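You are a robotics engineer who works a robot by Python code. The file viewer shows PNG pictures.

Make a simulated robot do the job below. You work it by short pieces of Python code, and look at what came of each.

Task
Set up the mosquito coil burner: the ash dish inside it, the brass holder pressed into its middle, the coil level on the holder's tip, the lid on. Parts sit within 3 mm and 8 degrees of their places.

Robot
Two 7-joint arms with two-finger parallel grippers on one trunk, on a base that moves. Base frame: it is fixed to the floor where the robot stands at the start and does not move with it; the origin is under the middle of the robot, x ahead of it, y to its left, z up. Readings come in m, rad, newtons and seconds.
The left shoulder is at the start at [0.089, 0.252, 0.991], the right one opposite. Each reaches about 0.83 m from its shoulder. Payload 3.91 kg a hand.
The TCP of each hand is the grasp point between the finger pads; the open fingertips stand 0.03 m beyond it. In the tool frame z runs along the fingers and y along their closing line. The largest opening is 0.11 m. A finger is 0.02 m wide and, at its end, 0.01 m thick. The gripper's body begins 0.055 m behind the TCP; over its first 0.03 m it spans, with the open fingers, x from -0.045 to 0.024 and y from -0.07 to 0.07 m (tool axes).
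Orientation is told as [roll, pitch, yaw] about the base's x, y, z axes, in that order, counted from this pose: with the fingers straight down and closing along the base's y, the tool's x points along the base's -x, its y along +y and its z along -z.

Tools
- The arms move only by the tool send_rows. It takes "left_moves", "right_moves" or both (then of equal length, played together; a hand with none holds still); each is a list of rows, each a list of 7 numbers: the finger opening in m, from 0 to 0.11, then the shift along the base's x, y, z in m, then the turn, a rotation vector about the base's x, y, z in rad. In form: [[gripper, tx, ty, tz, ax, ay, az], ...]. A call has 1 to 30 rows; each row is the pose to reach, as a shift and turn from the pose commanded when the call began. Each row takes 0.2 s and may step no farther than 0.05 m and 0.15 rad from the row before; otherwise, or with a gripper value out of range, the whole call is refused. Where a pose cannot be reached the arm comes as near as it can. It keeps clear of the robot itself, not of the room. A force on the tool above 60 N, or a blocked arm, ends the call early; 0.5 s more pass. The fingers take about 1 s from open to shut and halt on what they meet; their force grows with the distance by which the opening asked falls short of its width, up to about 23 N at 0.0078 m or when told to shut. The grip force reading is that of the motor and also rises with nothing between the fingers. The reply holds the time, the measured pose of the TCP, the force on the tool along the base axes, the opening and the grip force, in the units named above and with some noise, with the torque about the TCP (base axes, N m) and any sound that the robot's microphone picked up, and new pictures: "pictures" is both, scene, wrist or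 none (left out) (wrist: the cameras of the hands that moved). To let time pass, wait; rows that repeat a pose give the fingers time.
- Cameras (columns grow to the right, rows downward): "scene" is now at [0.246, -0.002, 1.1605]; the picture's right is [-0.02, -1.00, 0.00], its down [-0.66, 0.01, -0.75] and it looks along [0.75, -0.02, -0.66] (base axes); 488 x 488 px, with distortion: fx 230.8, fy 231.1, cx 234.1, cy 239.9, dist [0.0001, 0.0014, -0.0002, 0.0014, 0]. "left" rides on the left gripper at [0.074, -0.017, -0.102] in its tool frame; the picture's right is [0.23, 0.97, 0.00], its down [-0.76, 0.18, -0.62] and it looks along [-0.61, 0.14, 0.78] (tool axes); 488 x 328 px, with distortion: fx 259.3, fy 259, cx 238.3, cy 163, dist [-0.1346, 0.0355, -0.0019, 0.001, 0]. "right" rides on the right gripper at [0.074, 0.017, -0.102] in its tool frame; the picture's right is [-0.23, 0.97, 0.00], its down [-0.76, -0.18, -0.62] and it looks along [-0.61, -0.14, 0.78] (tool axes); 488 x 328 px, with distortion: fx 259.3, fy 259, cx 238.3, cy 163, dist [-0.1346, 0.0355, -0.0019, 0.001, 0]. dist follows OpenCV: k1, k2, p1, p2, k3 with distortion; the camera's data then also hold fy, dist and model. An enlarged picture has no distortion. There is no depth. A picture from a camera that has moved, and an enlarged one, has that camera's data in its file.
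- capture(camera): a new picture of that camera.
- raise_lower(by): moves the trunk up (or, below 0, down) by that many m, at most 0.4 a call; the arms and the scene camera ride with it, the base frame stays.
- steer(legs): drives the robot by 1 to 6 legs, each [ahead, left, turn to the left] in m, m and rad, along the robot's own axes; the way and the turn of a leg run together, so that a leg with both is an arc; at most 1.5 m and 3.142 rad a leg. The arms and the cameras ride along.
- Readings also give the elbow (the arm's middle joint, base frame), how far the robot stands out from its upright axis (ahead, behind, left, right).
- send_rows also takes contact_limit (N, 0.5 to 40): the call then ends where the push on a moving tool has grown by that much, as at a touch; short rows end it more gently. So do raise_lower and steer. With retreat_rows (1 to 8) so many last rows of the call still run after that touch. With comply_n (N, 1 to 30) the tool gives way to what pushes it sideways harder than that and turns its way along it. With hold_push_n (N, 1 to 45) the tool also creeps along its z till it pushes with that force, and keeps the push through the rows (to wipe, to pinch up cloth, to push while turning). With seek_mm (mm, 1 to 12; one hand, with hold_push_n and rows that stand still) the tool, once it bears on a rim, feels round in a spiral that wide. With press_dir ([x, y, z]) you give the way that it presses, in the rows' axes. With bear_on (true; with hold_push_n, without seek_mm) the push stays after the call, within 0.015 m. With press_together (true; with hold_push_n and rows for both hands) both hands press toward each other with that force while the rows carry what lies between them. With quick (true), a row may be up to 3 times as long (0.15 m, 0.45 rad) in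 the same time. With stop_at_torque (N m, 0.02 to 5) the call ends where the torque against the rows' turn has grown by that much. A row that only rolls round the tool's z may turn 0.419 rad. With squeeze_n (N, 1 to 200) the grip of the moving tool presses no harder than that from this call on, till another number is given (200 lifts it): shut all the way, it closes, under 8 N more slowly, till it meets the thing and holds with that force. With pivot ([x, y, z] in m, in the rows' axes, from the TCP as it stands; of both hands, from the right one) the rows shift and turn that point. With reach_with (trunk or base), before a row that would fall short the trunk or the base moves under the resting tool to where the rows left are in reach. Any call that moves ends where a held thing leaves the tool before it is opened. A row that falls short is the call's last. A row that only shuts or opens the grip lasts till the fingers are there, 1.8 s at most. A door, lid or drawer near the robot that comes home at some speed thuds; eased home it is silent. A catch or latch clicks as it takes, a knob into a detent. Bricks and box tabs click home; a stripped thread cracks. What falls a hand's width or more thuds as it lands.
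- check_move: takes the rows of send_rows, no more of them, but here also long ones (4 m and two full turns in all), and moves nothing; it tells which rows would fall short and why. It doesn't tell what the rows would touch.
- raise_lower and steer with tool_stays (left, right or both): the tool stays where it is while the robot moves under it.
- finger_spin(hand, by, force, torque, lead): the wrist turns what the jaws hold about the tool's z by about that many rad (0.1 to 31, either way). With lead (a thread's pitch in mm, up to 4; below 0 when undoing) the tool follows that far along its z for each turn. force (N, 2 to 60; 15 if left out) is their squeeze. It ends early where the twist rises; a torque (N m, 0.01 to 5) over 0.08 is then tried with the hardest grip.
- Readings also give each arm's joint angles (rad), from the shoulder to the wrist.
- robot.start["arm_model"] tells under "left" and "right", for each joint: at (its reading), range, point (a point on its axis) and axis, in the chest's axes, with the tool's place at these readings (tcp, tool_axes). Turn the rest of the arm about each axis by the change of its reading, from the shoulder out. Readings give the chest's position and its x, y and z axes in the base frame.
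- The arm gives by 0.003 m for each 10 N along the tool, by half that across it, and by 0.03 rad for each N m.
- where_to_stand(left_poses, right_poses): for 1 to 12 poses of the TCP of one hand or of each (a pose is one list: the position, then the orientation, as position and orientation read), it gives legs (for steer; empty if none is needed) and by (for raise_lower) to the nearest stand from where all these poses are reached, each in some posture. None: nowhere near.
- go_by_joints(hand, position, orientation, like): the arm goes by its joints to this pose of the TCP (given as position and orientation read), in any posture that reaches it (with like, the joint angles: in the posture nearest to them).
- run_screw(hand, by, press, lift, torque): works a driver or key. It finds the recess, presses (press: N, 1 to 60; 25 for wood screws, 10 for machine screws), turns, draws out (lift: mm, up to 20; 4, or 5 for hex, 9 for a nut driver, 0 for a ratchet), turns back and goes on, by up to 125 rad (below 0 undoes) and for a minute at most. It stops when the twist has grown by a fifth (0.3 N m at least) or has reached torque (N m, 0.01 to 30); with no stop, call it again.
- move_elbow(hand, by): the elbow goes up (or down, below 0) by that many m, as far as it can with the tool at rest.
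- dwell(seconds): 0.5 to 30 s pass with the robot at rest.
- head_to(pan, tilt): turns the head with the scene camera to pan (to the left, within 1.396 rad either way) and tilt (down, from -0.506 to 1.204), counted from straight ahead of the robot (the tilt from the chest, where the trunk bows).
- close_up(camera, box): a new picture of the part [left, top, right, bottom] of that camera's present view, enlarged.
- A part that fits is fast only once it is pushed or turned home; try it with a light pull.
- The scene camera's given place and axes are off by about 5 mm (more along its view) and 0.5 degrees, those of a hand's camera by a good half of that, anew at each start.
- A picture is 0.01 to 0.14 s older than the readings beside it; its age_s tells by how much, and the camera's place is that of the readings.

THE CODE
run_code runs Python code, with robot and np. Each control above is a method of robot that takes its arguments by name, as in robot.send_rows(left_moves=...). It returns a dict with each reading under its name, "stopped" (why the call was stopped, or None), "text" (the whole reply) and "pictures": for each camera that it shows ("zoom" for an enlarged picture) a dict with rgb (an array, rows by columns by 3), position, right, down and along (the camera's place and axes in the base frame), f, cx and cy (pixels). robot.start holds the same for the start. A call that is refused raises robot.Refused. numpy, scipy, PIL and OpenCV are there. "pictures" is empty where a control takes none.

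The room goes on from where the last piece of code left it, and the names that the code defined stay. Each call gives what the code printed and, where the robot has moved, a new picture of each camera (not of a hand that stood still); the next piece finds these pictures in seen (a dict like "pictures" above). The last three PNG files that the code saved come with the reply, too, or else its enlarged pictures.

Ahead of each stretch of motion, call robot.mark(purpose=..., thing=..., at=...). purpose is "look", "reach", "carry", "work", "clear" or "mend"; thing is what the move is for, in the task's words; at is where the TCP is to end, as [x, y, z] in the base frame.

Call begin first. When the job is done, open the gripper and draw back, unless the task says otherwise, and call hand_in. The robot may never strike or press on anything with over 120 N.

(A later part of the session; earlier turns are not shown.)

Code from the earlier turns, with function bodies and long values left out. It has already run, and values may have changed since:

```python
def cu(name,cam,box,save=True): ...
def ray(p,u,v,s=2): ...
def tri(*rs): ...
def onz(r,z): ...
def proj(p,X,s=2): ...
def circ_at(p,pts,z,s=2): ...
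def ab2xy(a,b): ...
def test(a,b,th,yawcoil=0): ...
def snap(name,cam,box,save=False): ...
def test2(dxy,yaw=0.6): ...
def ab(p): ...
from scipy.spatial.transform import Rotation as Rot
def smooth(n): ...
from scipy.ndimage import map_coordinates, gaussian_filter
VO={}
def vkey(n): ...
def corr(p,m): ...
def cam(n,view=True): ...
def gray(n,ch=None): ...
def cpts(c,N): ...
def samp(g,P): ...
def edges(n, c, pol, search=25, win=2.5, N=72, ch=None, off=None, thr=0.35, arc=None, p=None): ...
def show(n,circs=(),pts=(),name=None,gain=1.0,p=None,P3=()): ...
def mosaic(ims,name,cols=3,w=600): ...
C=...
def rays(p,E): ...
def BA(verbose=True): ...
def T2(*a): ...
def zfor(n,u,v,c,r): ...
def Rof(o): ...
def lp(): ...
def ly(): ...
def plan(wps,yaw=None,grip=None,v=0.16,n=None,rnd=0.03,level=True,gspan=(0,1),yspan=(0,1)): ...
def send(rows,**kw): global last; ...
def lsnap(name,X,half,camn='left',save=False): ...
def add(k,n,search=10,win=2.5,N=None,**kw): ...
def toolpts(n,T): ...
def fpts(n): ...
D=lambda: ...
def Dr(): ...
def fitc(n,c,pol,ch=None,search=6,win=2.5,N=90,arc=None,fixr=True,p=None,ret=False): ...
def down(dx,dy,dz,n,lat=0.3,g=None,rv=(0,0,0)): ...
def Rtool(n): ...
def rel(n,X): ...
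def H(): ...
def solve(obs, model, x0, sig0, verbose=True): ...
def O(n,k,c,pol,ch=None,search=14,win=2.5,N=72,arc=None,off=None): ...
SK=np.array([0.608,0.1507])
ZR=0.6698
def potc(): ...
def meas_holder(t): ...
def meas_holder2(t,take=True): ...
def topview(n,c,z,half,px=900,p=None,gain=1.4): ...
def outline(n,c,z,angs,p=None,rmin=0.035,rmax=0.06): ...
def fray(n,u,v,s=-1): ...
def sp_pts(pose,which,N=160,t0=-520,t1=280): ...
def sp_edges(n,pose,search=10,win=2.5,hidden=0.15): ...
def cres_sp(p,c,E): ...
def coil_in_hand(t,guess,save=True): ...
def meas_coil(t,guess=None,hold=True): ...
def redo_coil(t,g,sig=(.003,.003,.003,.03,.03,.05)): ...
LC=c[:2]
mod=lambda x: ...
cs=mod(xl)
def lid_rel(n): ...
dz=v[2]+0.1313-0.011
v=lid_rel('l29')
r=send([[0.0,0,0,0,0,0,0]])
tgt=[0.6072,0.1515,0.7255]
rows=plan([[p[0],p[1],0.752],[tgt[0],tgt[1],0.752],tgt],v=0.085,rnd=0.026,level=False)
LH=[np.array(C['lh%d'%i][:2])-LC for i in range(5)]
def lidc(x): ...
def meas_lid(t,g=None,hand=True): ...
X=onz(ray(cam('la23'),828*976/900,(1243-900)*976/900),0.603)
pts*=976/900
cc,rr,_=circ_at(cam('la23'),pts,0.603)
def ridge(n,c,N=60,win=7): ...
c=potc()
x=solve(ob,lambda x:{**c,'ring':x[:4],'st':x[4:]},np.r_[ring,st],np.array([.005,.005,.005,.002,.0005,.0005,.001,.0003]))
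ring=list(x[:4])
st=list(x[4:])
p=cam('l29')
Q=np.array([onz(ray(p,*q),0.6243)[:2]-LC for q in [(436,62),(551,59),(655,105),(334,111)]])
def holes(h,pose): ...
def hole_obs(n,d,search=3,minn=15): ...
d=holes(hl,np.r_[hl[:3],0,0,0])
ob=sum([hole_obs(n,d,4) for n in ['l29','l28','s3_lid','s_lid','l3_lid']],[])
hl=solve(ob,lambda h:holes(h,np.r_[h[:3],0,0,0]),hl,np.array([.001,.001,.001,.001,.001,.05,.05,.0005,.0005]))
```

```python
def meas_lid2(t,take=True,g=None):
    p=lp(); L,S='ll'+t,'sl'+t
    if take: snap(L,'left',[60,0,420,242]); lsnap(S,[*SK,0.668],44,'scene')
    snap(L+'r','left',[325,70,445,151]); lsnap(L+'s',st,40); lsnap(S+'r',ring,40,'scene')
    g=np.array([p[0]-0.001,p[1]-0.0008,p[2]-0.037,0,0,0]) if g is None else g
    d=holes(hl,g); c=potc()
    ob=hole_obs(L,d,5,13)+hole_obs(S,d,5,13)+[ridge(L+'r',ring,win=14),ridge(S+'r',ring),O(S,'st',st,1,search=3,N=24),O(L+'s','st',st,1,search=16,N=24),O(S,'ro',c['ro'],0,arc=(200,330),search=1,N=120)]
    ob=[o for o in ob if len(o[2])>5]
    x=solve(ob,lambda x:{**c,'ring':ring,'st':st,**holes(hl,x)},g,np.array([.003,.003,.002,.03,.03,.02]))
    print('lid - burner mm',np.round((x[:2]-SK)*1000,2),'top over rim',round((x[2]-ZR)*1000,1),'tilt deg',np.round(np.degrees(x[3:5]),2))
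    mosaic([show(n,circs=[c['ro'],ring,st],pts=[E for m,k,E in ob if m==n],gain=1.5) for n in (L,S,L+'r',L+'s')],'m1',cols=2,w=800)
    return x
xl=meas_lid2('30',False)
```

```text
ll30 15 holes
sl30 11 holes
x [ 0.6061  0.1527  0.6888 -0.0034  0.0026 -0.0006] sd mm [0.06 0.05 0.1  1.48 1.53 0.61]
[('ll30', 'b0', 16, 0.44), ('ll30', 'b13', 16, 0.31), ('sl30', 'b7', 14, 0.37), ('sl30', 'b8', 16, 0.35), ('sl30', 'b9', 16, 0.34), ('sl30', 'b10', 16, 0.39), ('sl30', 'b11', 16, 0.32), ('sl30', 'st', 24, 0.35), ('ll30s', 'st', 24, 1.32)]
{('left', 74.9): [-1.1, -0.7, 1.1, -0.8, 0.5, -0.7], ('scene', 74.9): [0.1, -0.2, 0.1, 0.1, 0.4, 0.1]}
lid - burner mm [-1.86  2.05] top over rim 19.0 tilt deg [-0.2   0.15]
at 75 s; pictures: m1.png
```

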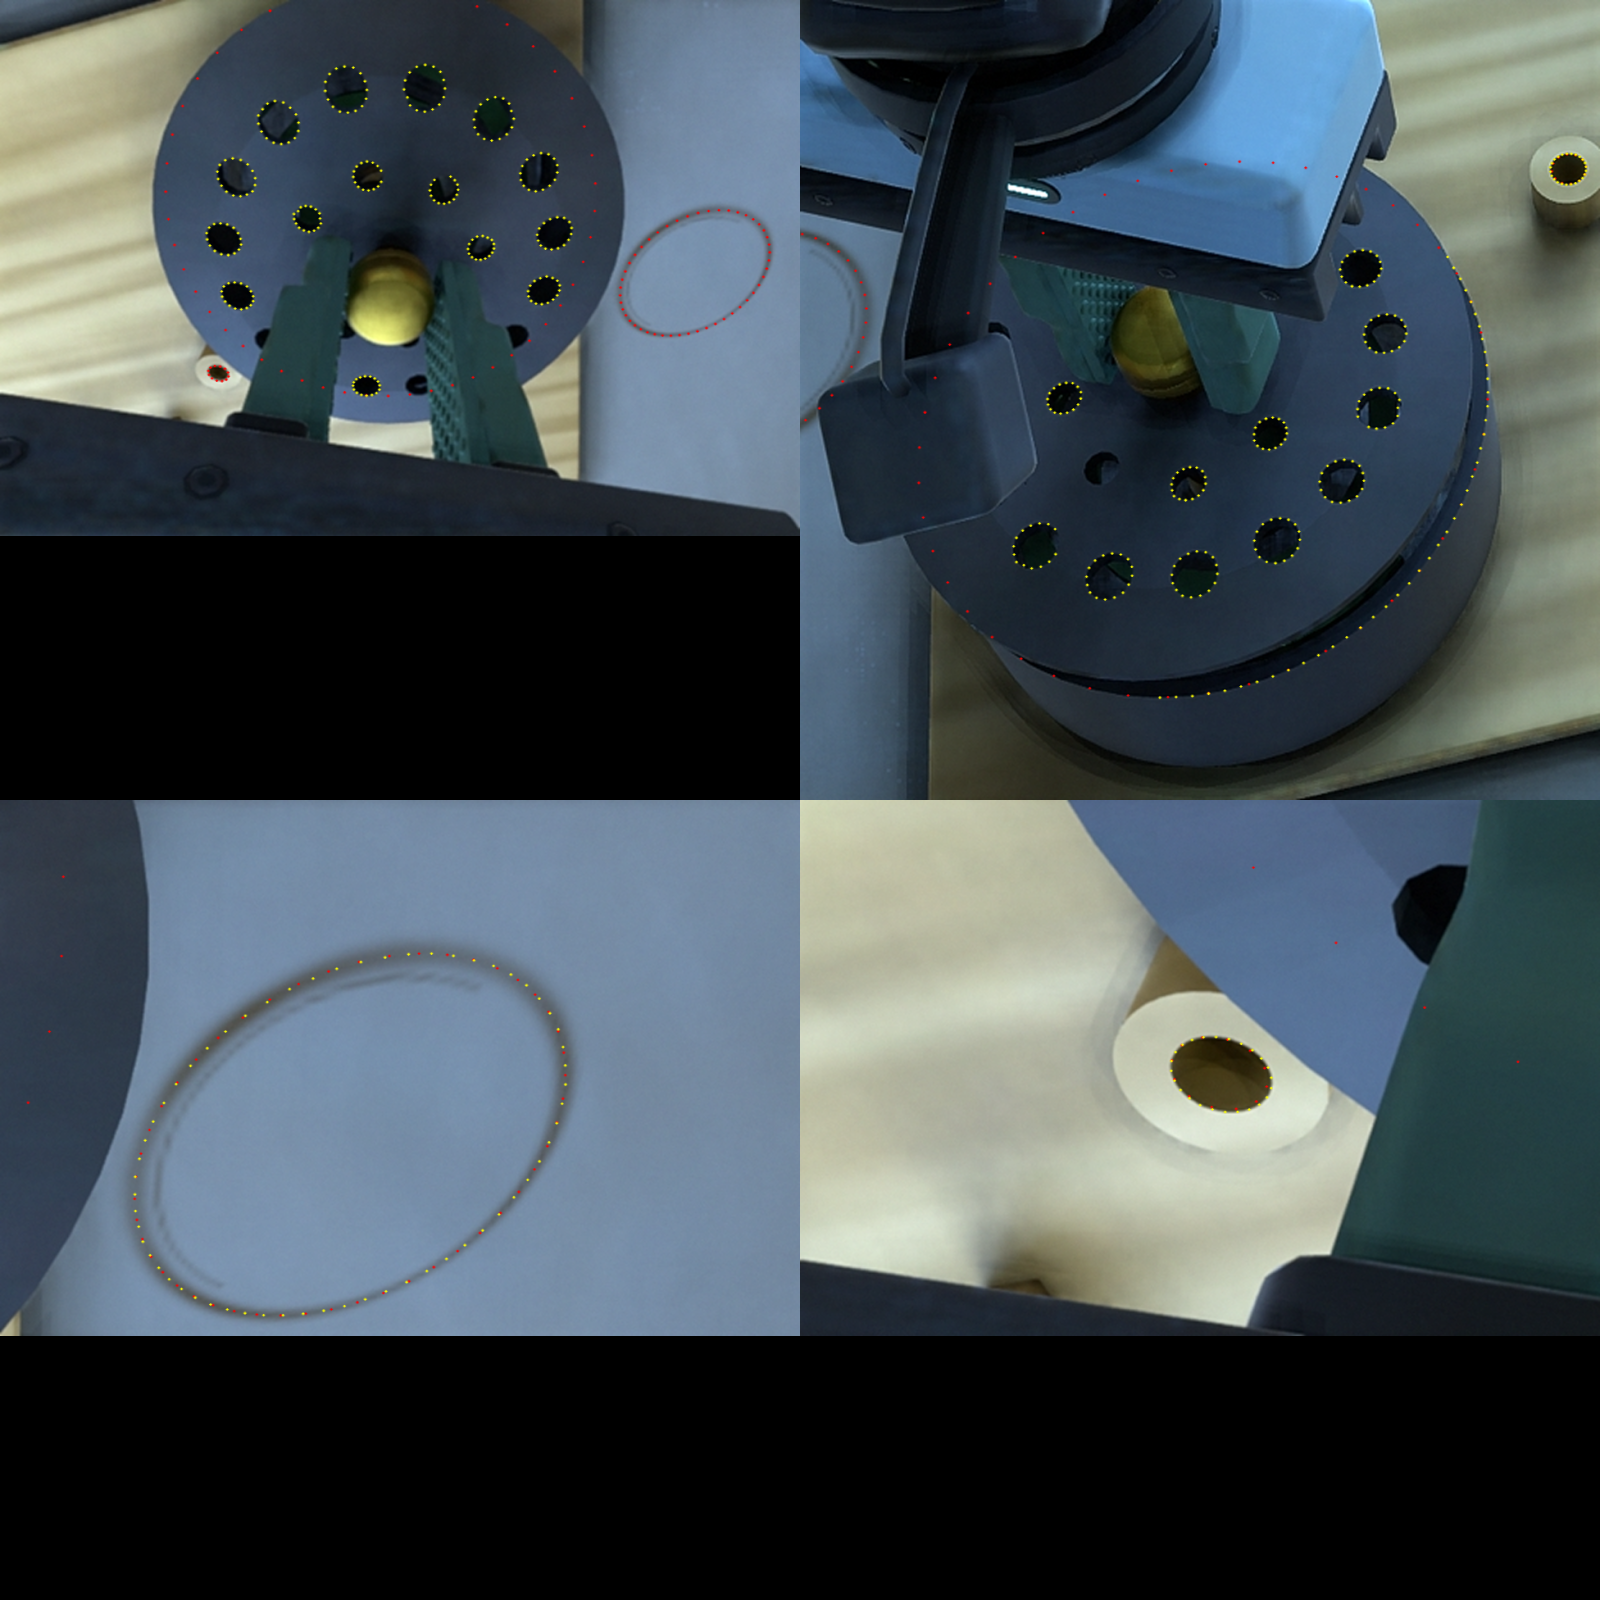

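```python
send(down(0.0015,-0.0016,-0.004,3,lat=0.67),contact_limit=4)
xl=meas_lid2('31')
```

```text
t 75.9 pos [0.6097, 0.1495, 0.721] ori [0.002, 0.001, 0.147] F [0.4, -0.4, -4.2] T [0.0, 0.01, 0.01] w 0.0235 gf 22.4 stop None
["left joints allow a turn about the tool's z of: [4.363, -1.745]"]
ll31 15 holes
sl31 12 holes
x [ 0.6086  0.1491  0.6846 -0.0044  0.0019 -0.0006] sd mm [0.06 0.06 0.1  1.51 1.52 0.62]
[('ll31', 'b0', 16, 0.39), ('sl31', 'b7', 15, 0.33), ('sl31', 'b8', 15, 0.32), ('sl31', 'b9', 16, 0.32), ('sl31', 'b10', 16, 0.34), ('sl31', 'st', 24, 0.35), ('ll31s', 'st', 24, 1.36)]
{('left', 75.9): [1.2, 0.6, 0.8, -0.8, -1.1, -1.7], ('scene', 75.9): [0.1, -0.2, 0.1, 0.2, 0.3, 0.2]}
lid - burner mm [ 0.57 -1.61] top over rim 14.8 tilt deg [-0.25  0.11]
at 76 s; pictures: scene, left, m1.png
```

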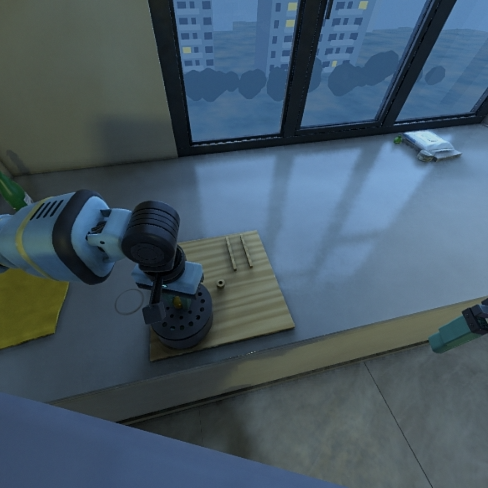

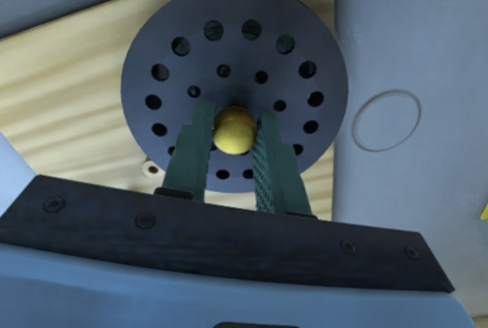

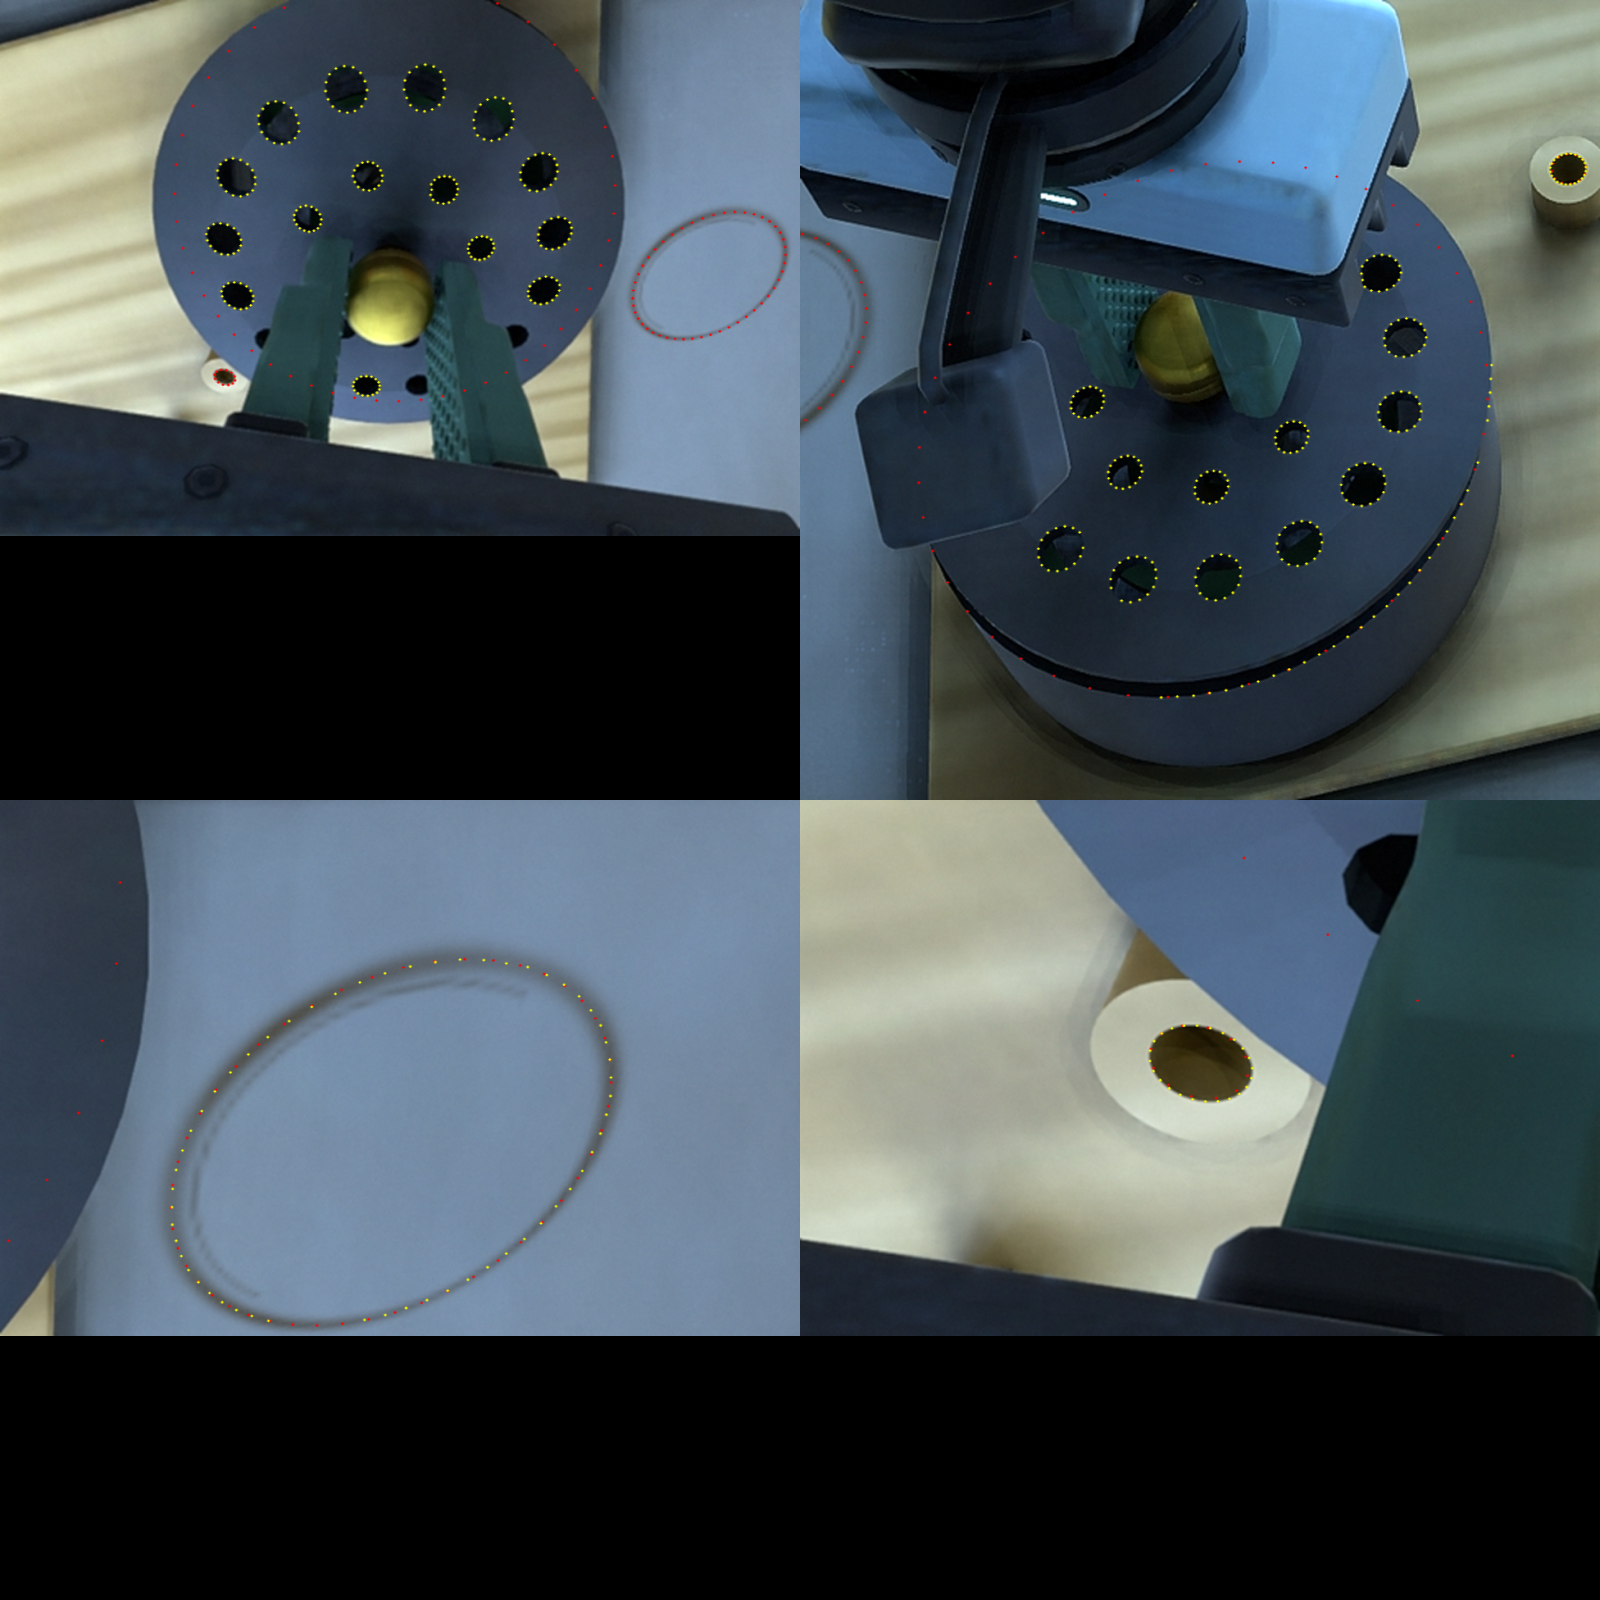

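```python
send(down(-0.0001,0.0005,-0.014,9,lat=0.1),contact_limit=6)
xl=meas_lid2('32')
```

```text
t 78.2 pos [0.6103, 0.15, 0.7122] ori [0.002, 0.001, 0.147] F [-0.2, 0.5, -2.5] T [-0.03, -0.02, 0.02] w 0.0235 gf 23.1 stop stopped in row 9 (left hand): the force on the tool changed by as much as was asked; the commanded pose now lies on the row's line, as far along as the tool got
["left joints allow a turn about the tool's z of: [4.363, -1.745]", "stopped in row 9 (left hand): the force on the tool changed by as much as was asked; the commanded pose now lies on the row's line, as far along as the tool got"]
ll32 15 holes
sl32 12 holes
x [ 0.6084  0.15    0.6747 -0.003   0.0019 -0.0011] sd mm [0.07 0.06 0.11 1.52 1.59 0.63]
[('ll32', 'b0', 16, 0.47), ('sl32', 'b7', 16, 0.36), ('sl32', 'b8', 16, 0.34), ('sl32', 'b9', 16, 0.31), ('sl32', 'st', 24, 0.46), ('ll32s', 'st', 24, 1.43), ('sl32', 'ro', 37, 1.9)]
{('left', 78.2): [0.2, 0.4, 0.6, -1.6, -1.0, -0.5], ('scene', 78.2): [0.2, -0.0, -0.2, 0.4, 0.3, 0.5]}
lid - burner mm [ 0.36 -0.73] top over rim 4.9 tilt deg [-0.17  0.11]
at 78 s; pictures: scene, left, m1.png
```

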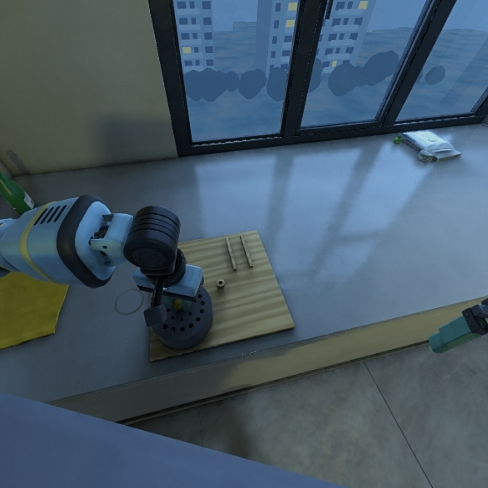

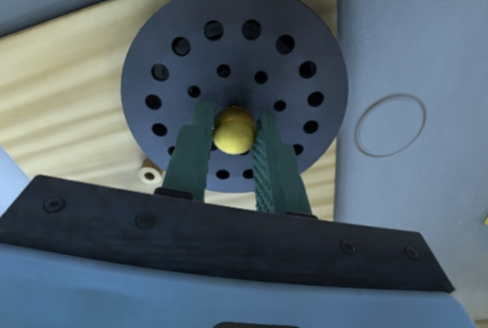

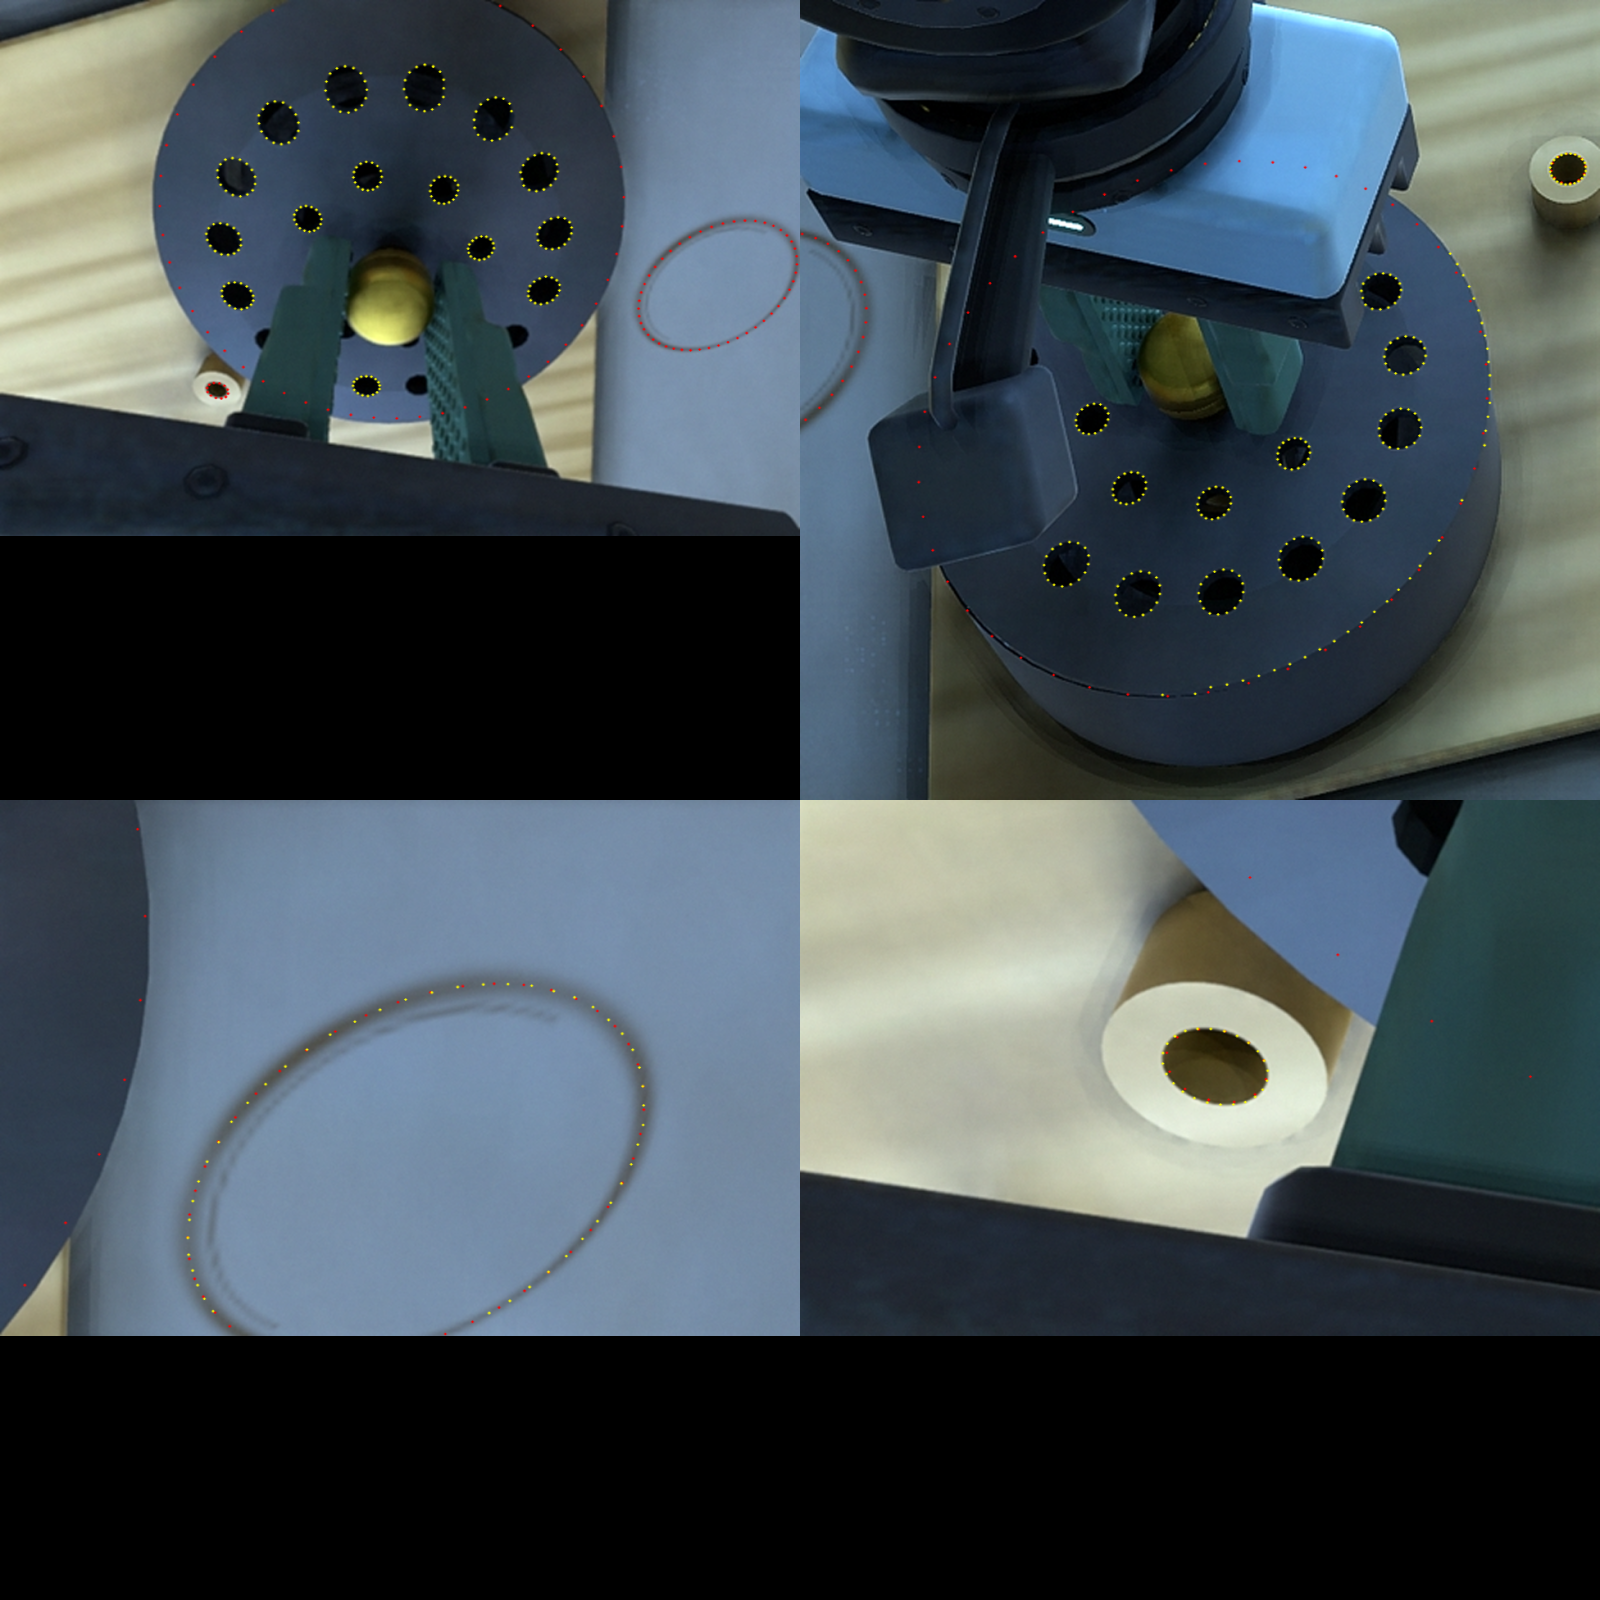

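```python
robot.mark(purpose='work',thing='lid',at=list(lp()))
send(down(0,0,-0.006,4),contact_limit=14)
xl=meas_lid2('33',g=xl)
```

```text
t 80.0 pos [0.6105, 0.15, 0.7122] ori [0.002, 0.001, 0.147] F [0.5, 0.2, -2.2] T [0.01, -0.05, -0.02] w 0.0235 gf 22.8 stop stopped in row 4 (left hand): the force on the tool changed by as much as was asked; the commanded pose now lies on the row's line, as far along as the tool got
["left joints allow a turn about the tool's z of: [4.363, -1.745]", "stopped in row 4 (left hand): the force on the tool changed by as much as was asked; the commanded pose now lies on the row's line, as far along as the tool got"]
ll33 15 holes
sl33 12 holes
x [ 0.6086  0.15    0.6749 -0.0034  0.0024 -0.0009] sd mm [0.07 0.06 0.1  1.55 1.58 0.63]
[('ll33', 'b0', 16, 0.39), ('ll33', 'b13', 16, 0.35), ('sl33', 'b7', 16, 0.31), ('sl33', 'b8', 16, 0.42), ('sl33', 'b9', 16, 0.36), ('sl33', 'b10', 16, 0.33), ('sl33', 'st', 24, 0.41), ('ll33s', 'st', 22, 1.13), ('sl33', 'ro', 34, 2.08)]
{('left', 80.0): [0.2, 0.6, 0.5, -0.6, -1.3, 0.1], ('scene', 80.0): [0.2, -0.0, -0.2, 0.3, 0.4, 0.5]}
lid - burner mm [ 0.55 -0.73] top over rim 5.1 tilt deg [-0.19  0.14]
at 80 s; pictures: scene, m1.png
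```

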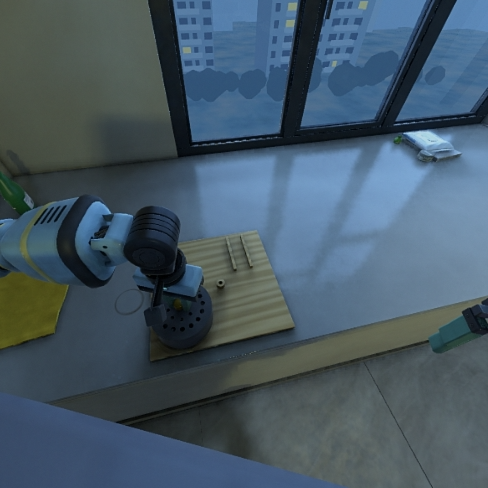

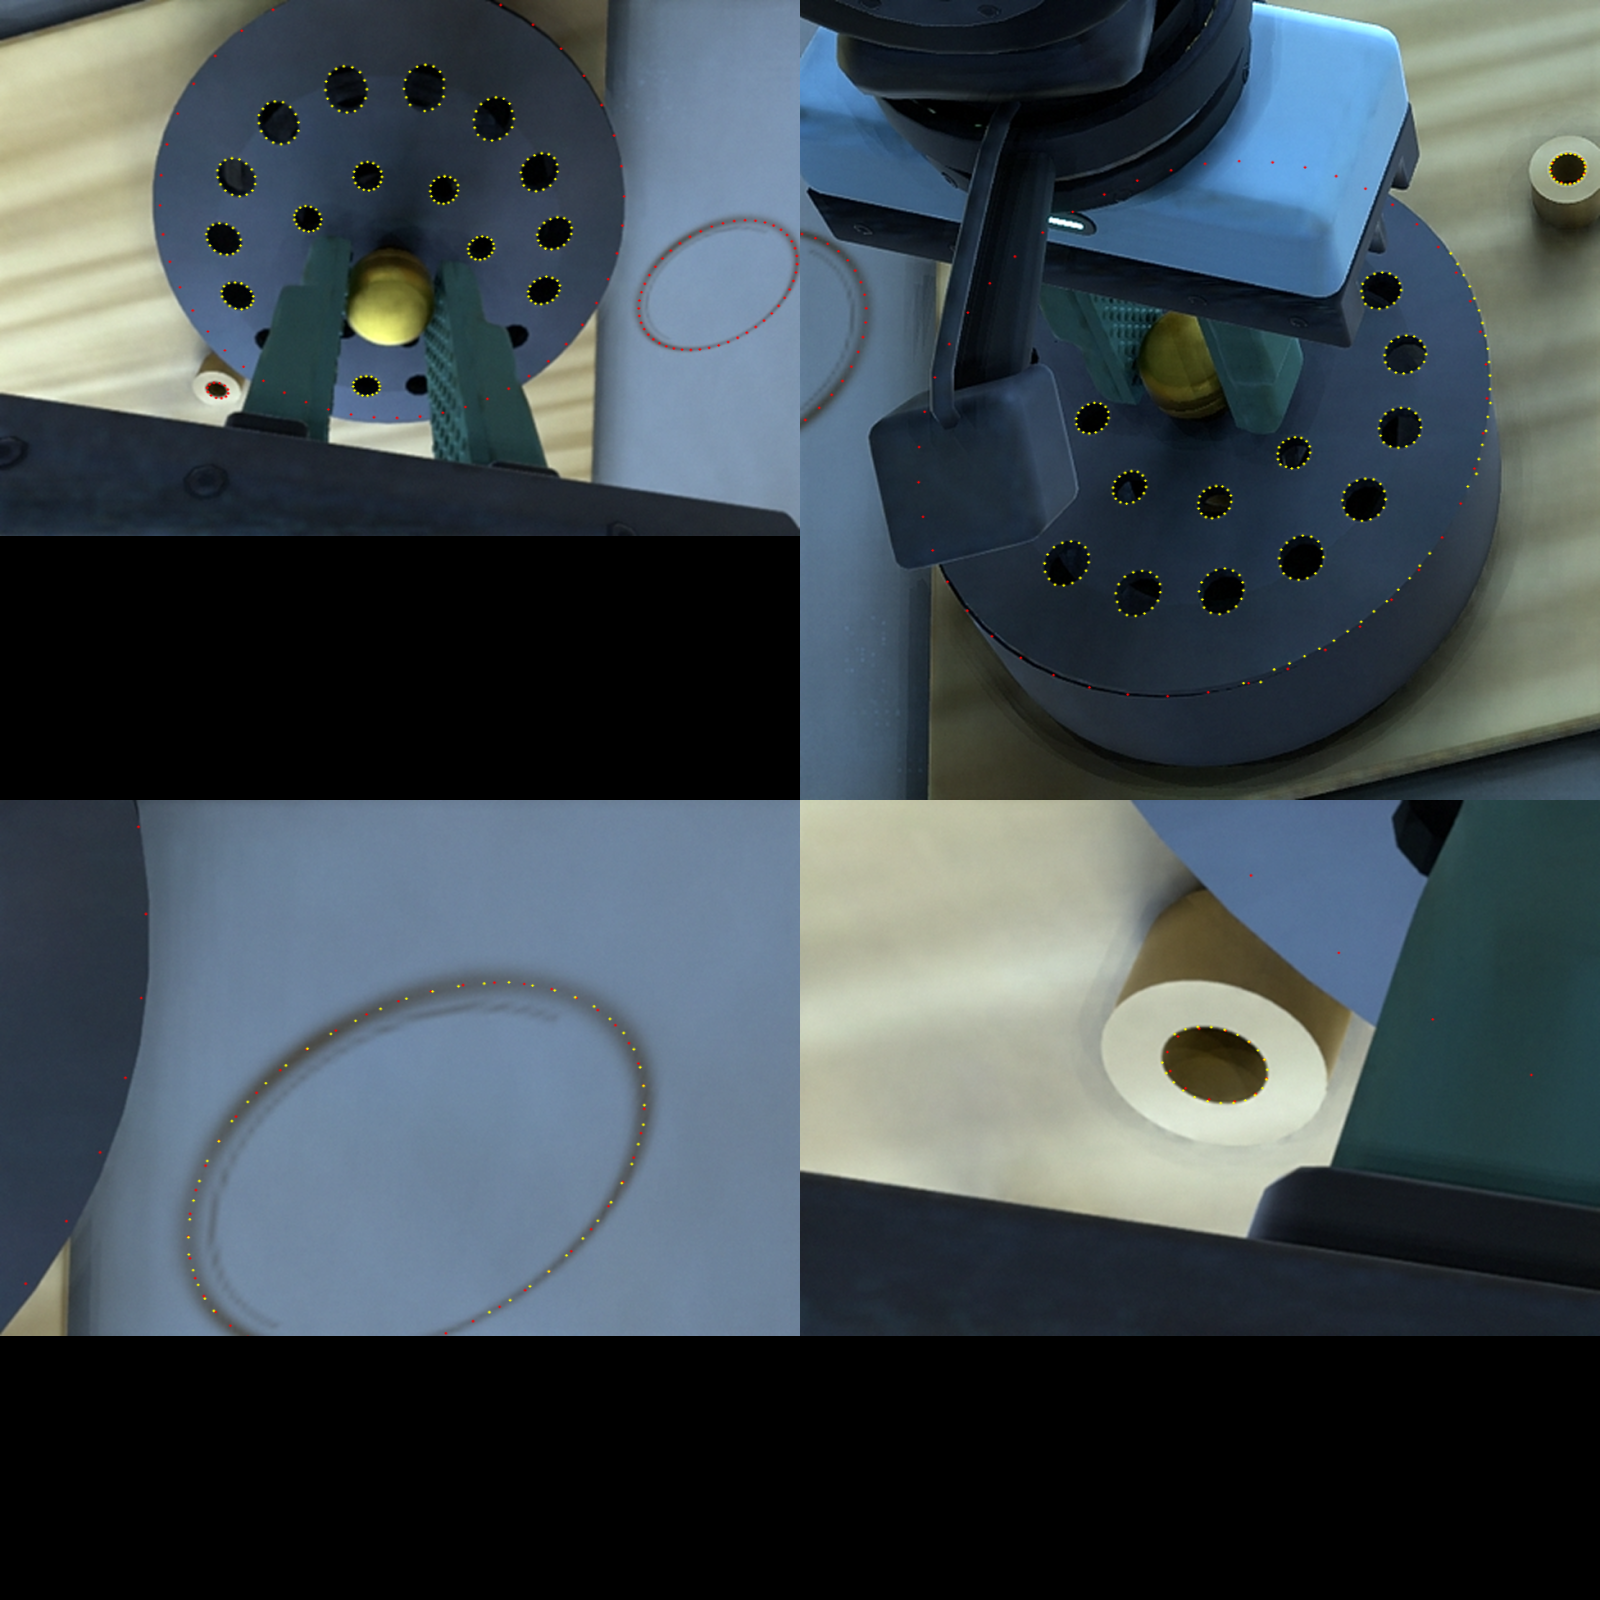

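```python
p=lp(); tgt=[0.62,0.25,0.84]
robot.mark(purpose='clear',thing='lid',at=tgt)
send([[0.045,0,0,0,0,0,0]])
rows=plan([[p[0],p[1],0.79],tgt],v=0.13,rnd=0.04,grip=0.11,level=False)
print(robot.check_move(left_moves=rows)['text'])
send(rows)
lsnap('sf',[*SK,0.66],42,'scene'); lsnap('lf',[*SK,0.66],90); snap('sf_all','scene',[0,110,340,450])
d=holes(hl,xl); c=potc()
ob=hole_obs('sf',d,4,13)+hole_obs('lf',d,8,13)+[O('sf','st',st,1,search=3,N=24)]
ob=[o for o in ob if len(o[2])>5]
x=solve(ob,lambda x:{**c,'st':st,**holes(hl,x)},xl,np.array([.003,.003,.0005,.03,.03,.02]))
print('lid - burner mm',np.round((x[:2]-SK)*1000,2),'top over rim',round((x[2]-ZR)*1000,1),'tilt deg',np.round(np.degrees(x[3:5]),2))
show('sf',name='a',gain=1.9); show('lf',name='b',gain=1.6); show('sf_all',name='c',gain=1.2)
```

```text
t 80.5 pos [0.6106, 0.15, 0.7123] ori [0.002, 0.001, 0.147] F [-1.1, 0.6, -0.7] T [0.02, 0.0, 0.02] w 0.0452 gf 0.1 stop None
["left joints allow a turn about the tool's z of: [4.363, -1.745]"]
every row is in reach
t 82.6 pos [0.6171, 0.2508, 0.839] ori [0.0, 0.001, 0.147] F [-0.1, -0.1, -0.5] T [-0.01, 0.02, 0.01] w 0.1097 gf 0.0 stop None
["left joints allow a turn about the tool's z of: [4.014, -1.92]"]
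sf 22 holes
lf 13 holes
x [ 0.6087  0.1499  0.6747 -0.002   0.0015  0.0005] sd mm [0.16 0.14 0.27 1.23 1.23 0.7 ]
[('sf', 'b7', 16, 0.31), ('sf', 'b8', 16, 0.33), ('sf', 'b9', 16, 0.34), ('sf', 'b10', 16, 0.35), ('sf', 'b11', 16, 0.31), ('sf', 'b12', 16, 0.32), ('sf', 'b13', 16, 0.31), ('sf', 'st', 24, 0.43)]
{('left', 82.6): [0.2, 0.1, 0.4, -0.9, 1.3, -0.3], ('scene', 82.6): [0.1, -0.2, -0.0, 0.1, 0.4, -0.1]}
lid - burner mm [ 0.71 -0.78] top over rim 4.9 tilt deg [-0.12  0.09]
at 83 s; pictures: scene, left, a.png, b.png, c.png
```

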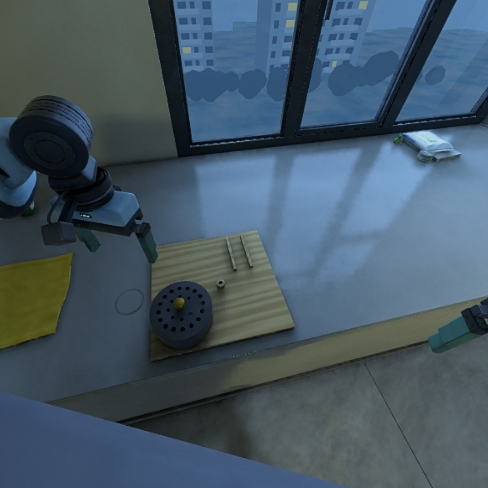

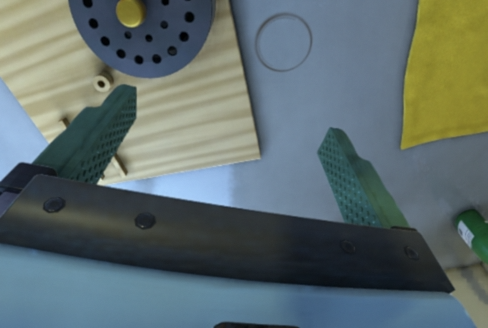

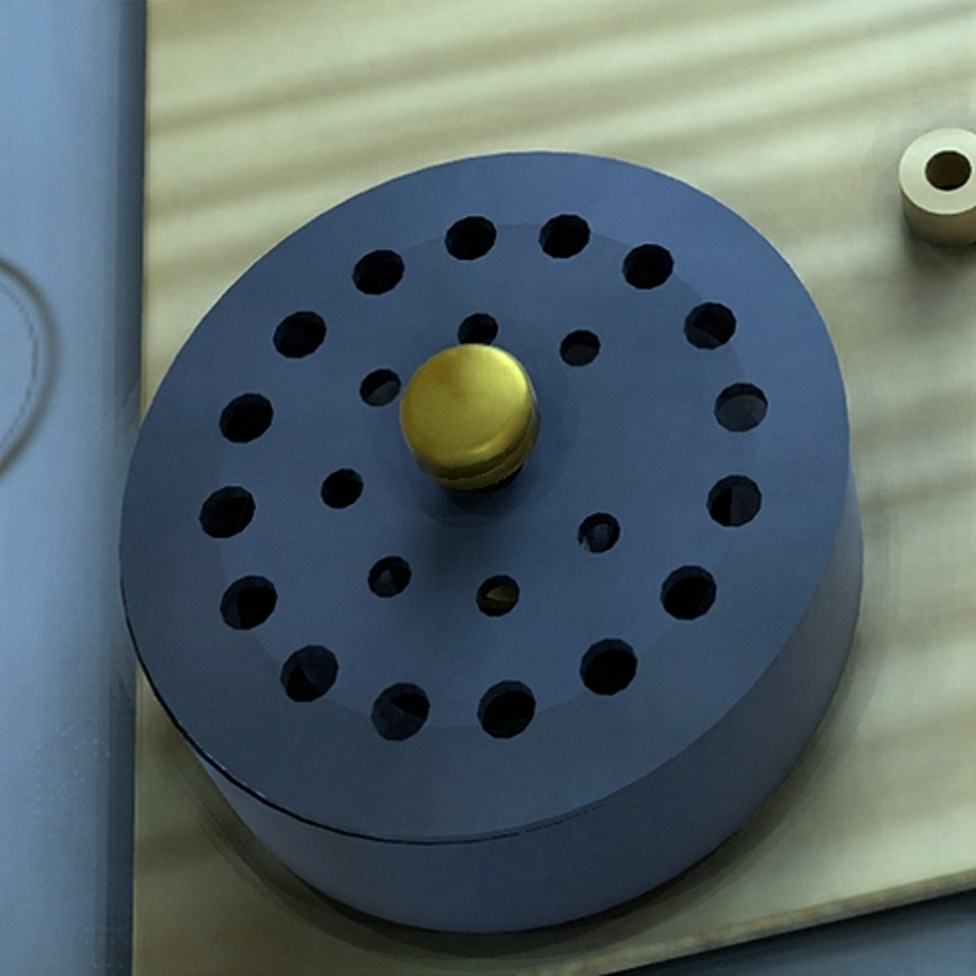

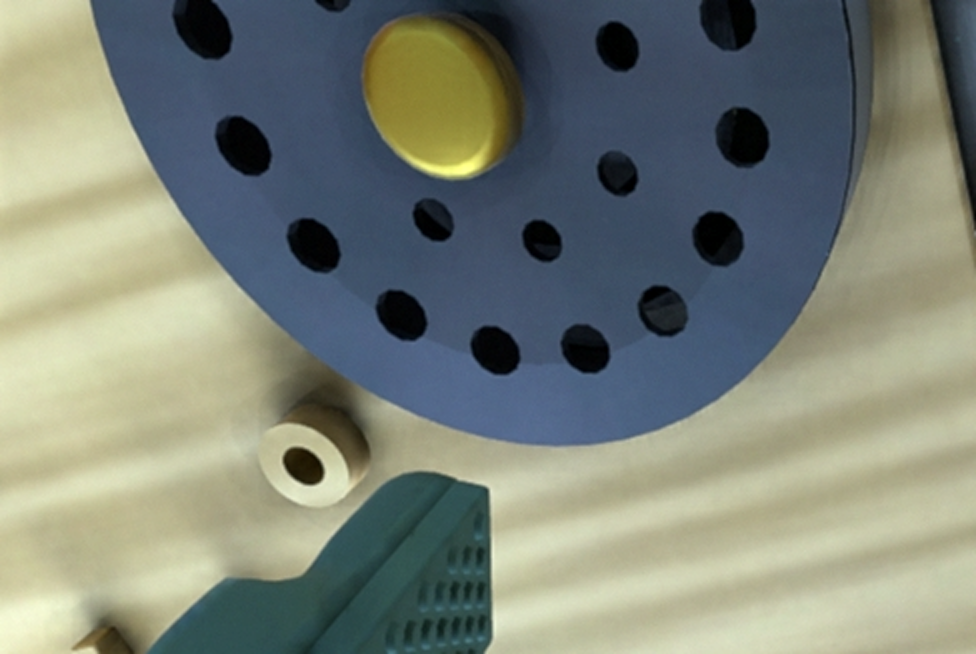

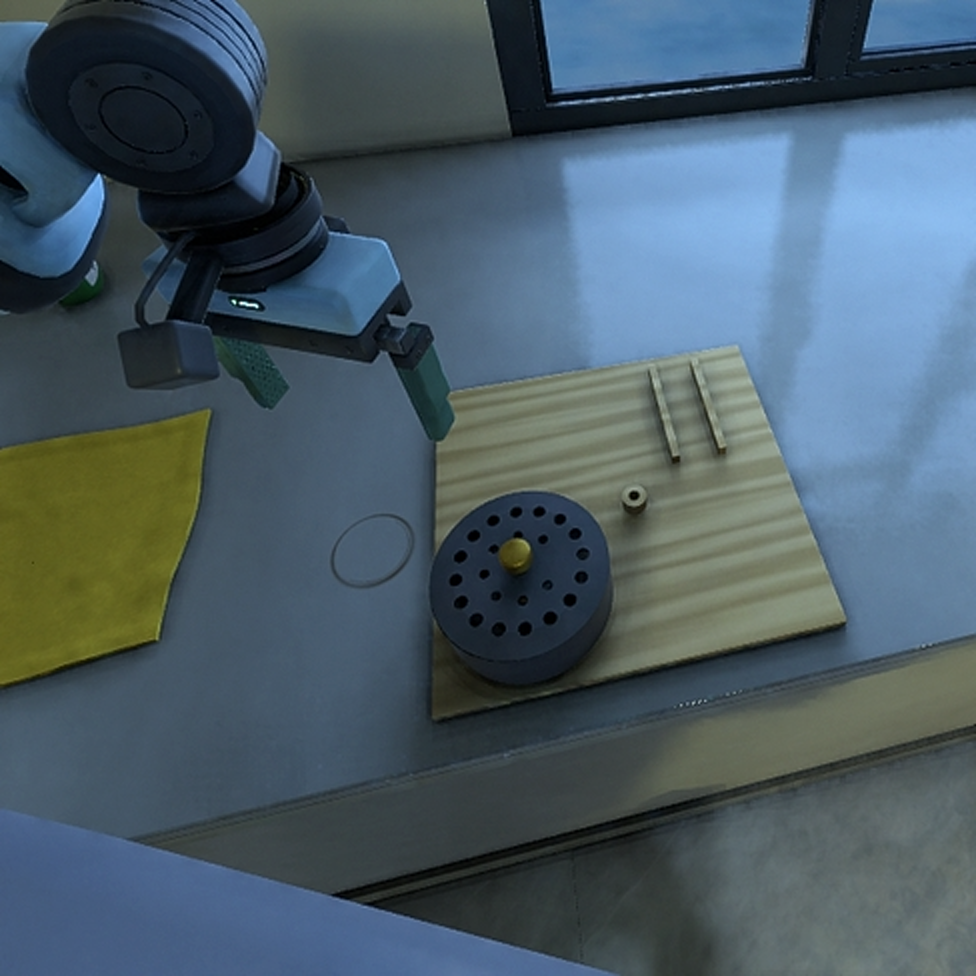

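Request:
hand_in()

```text
Handed in.
```

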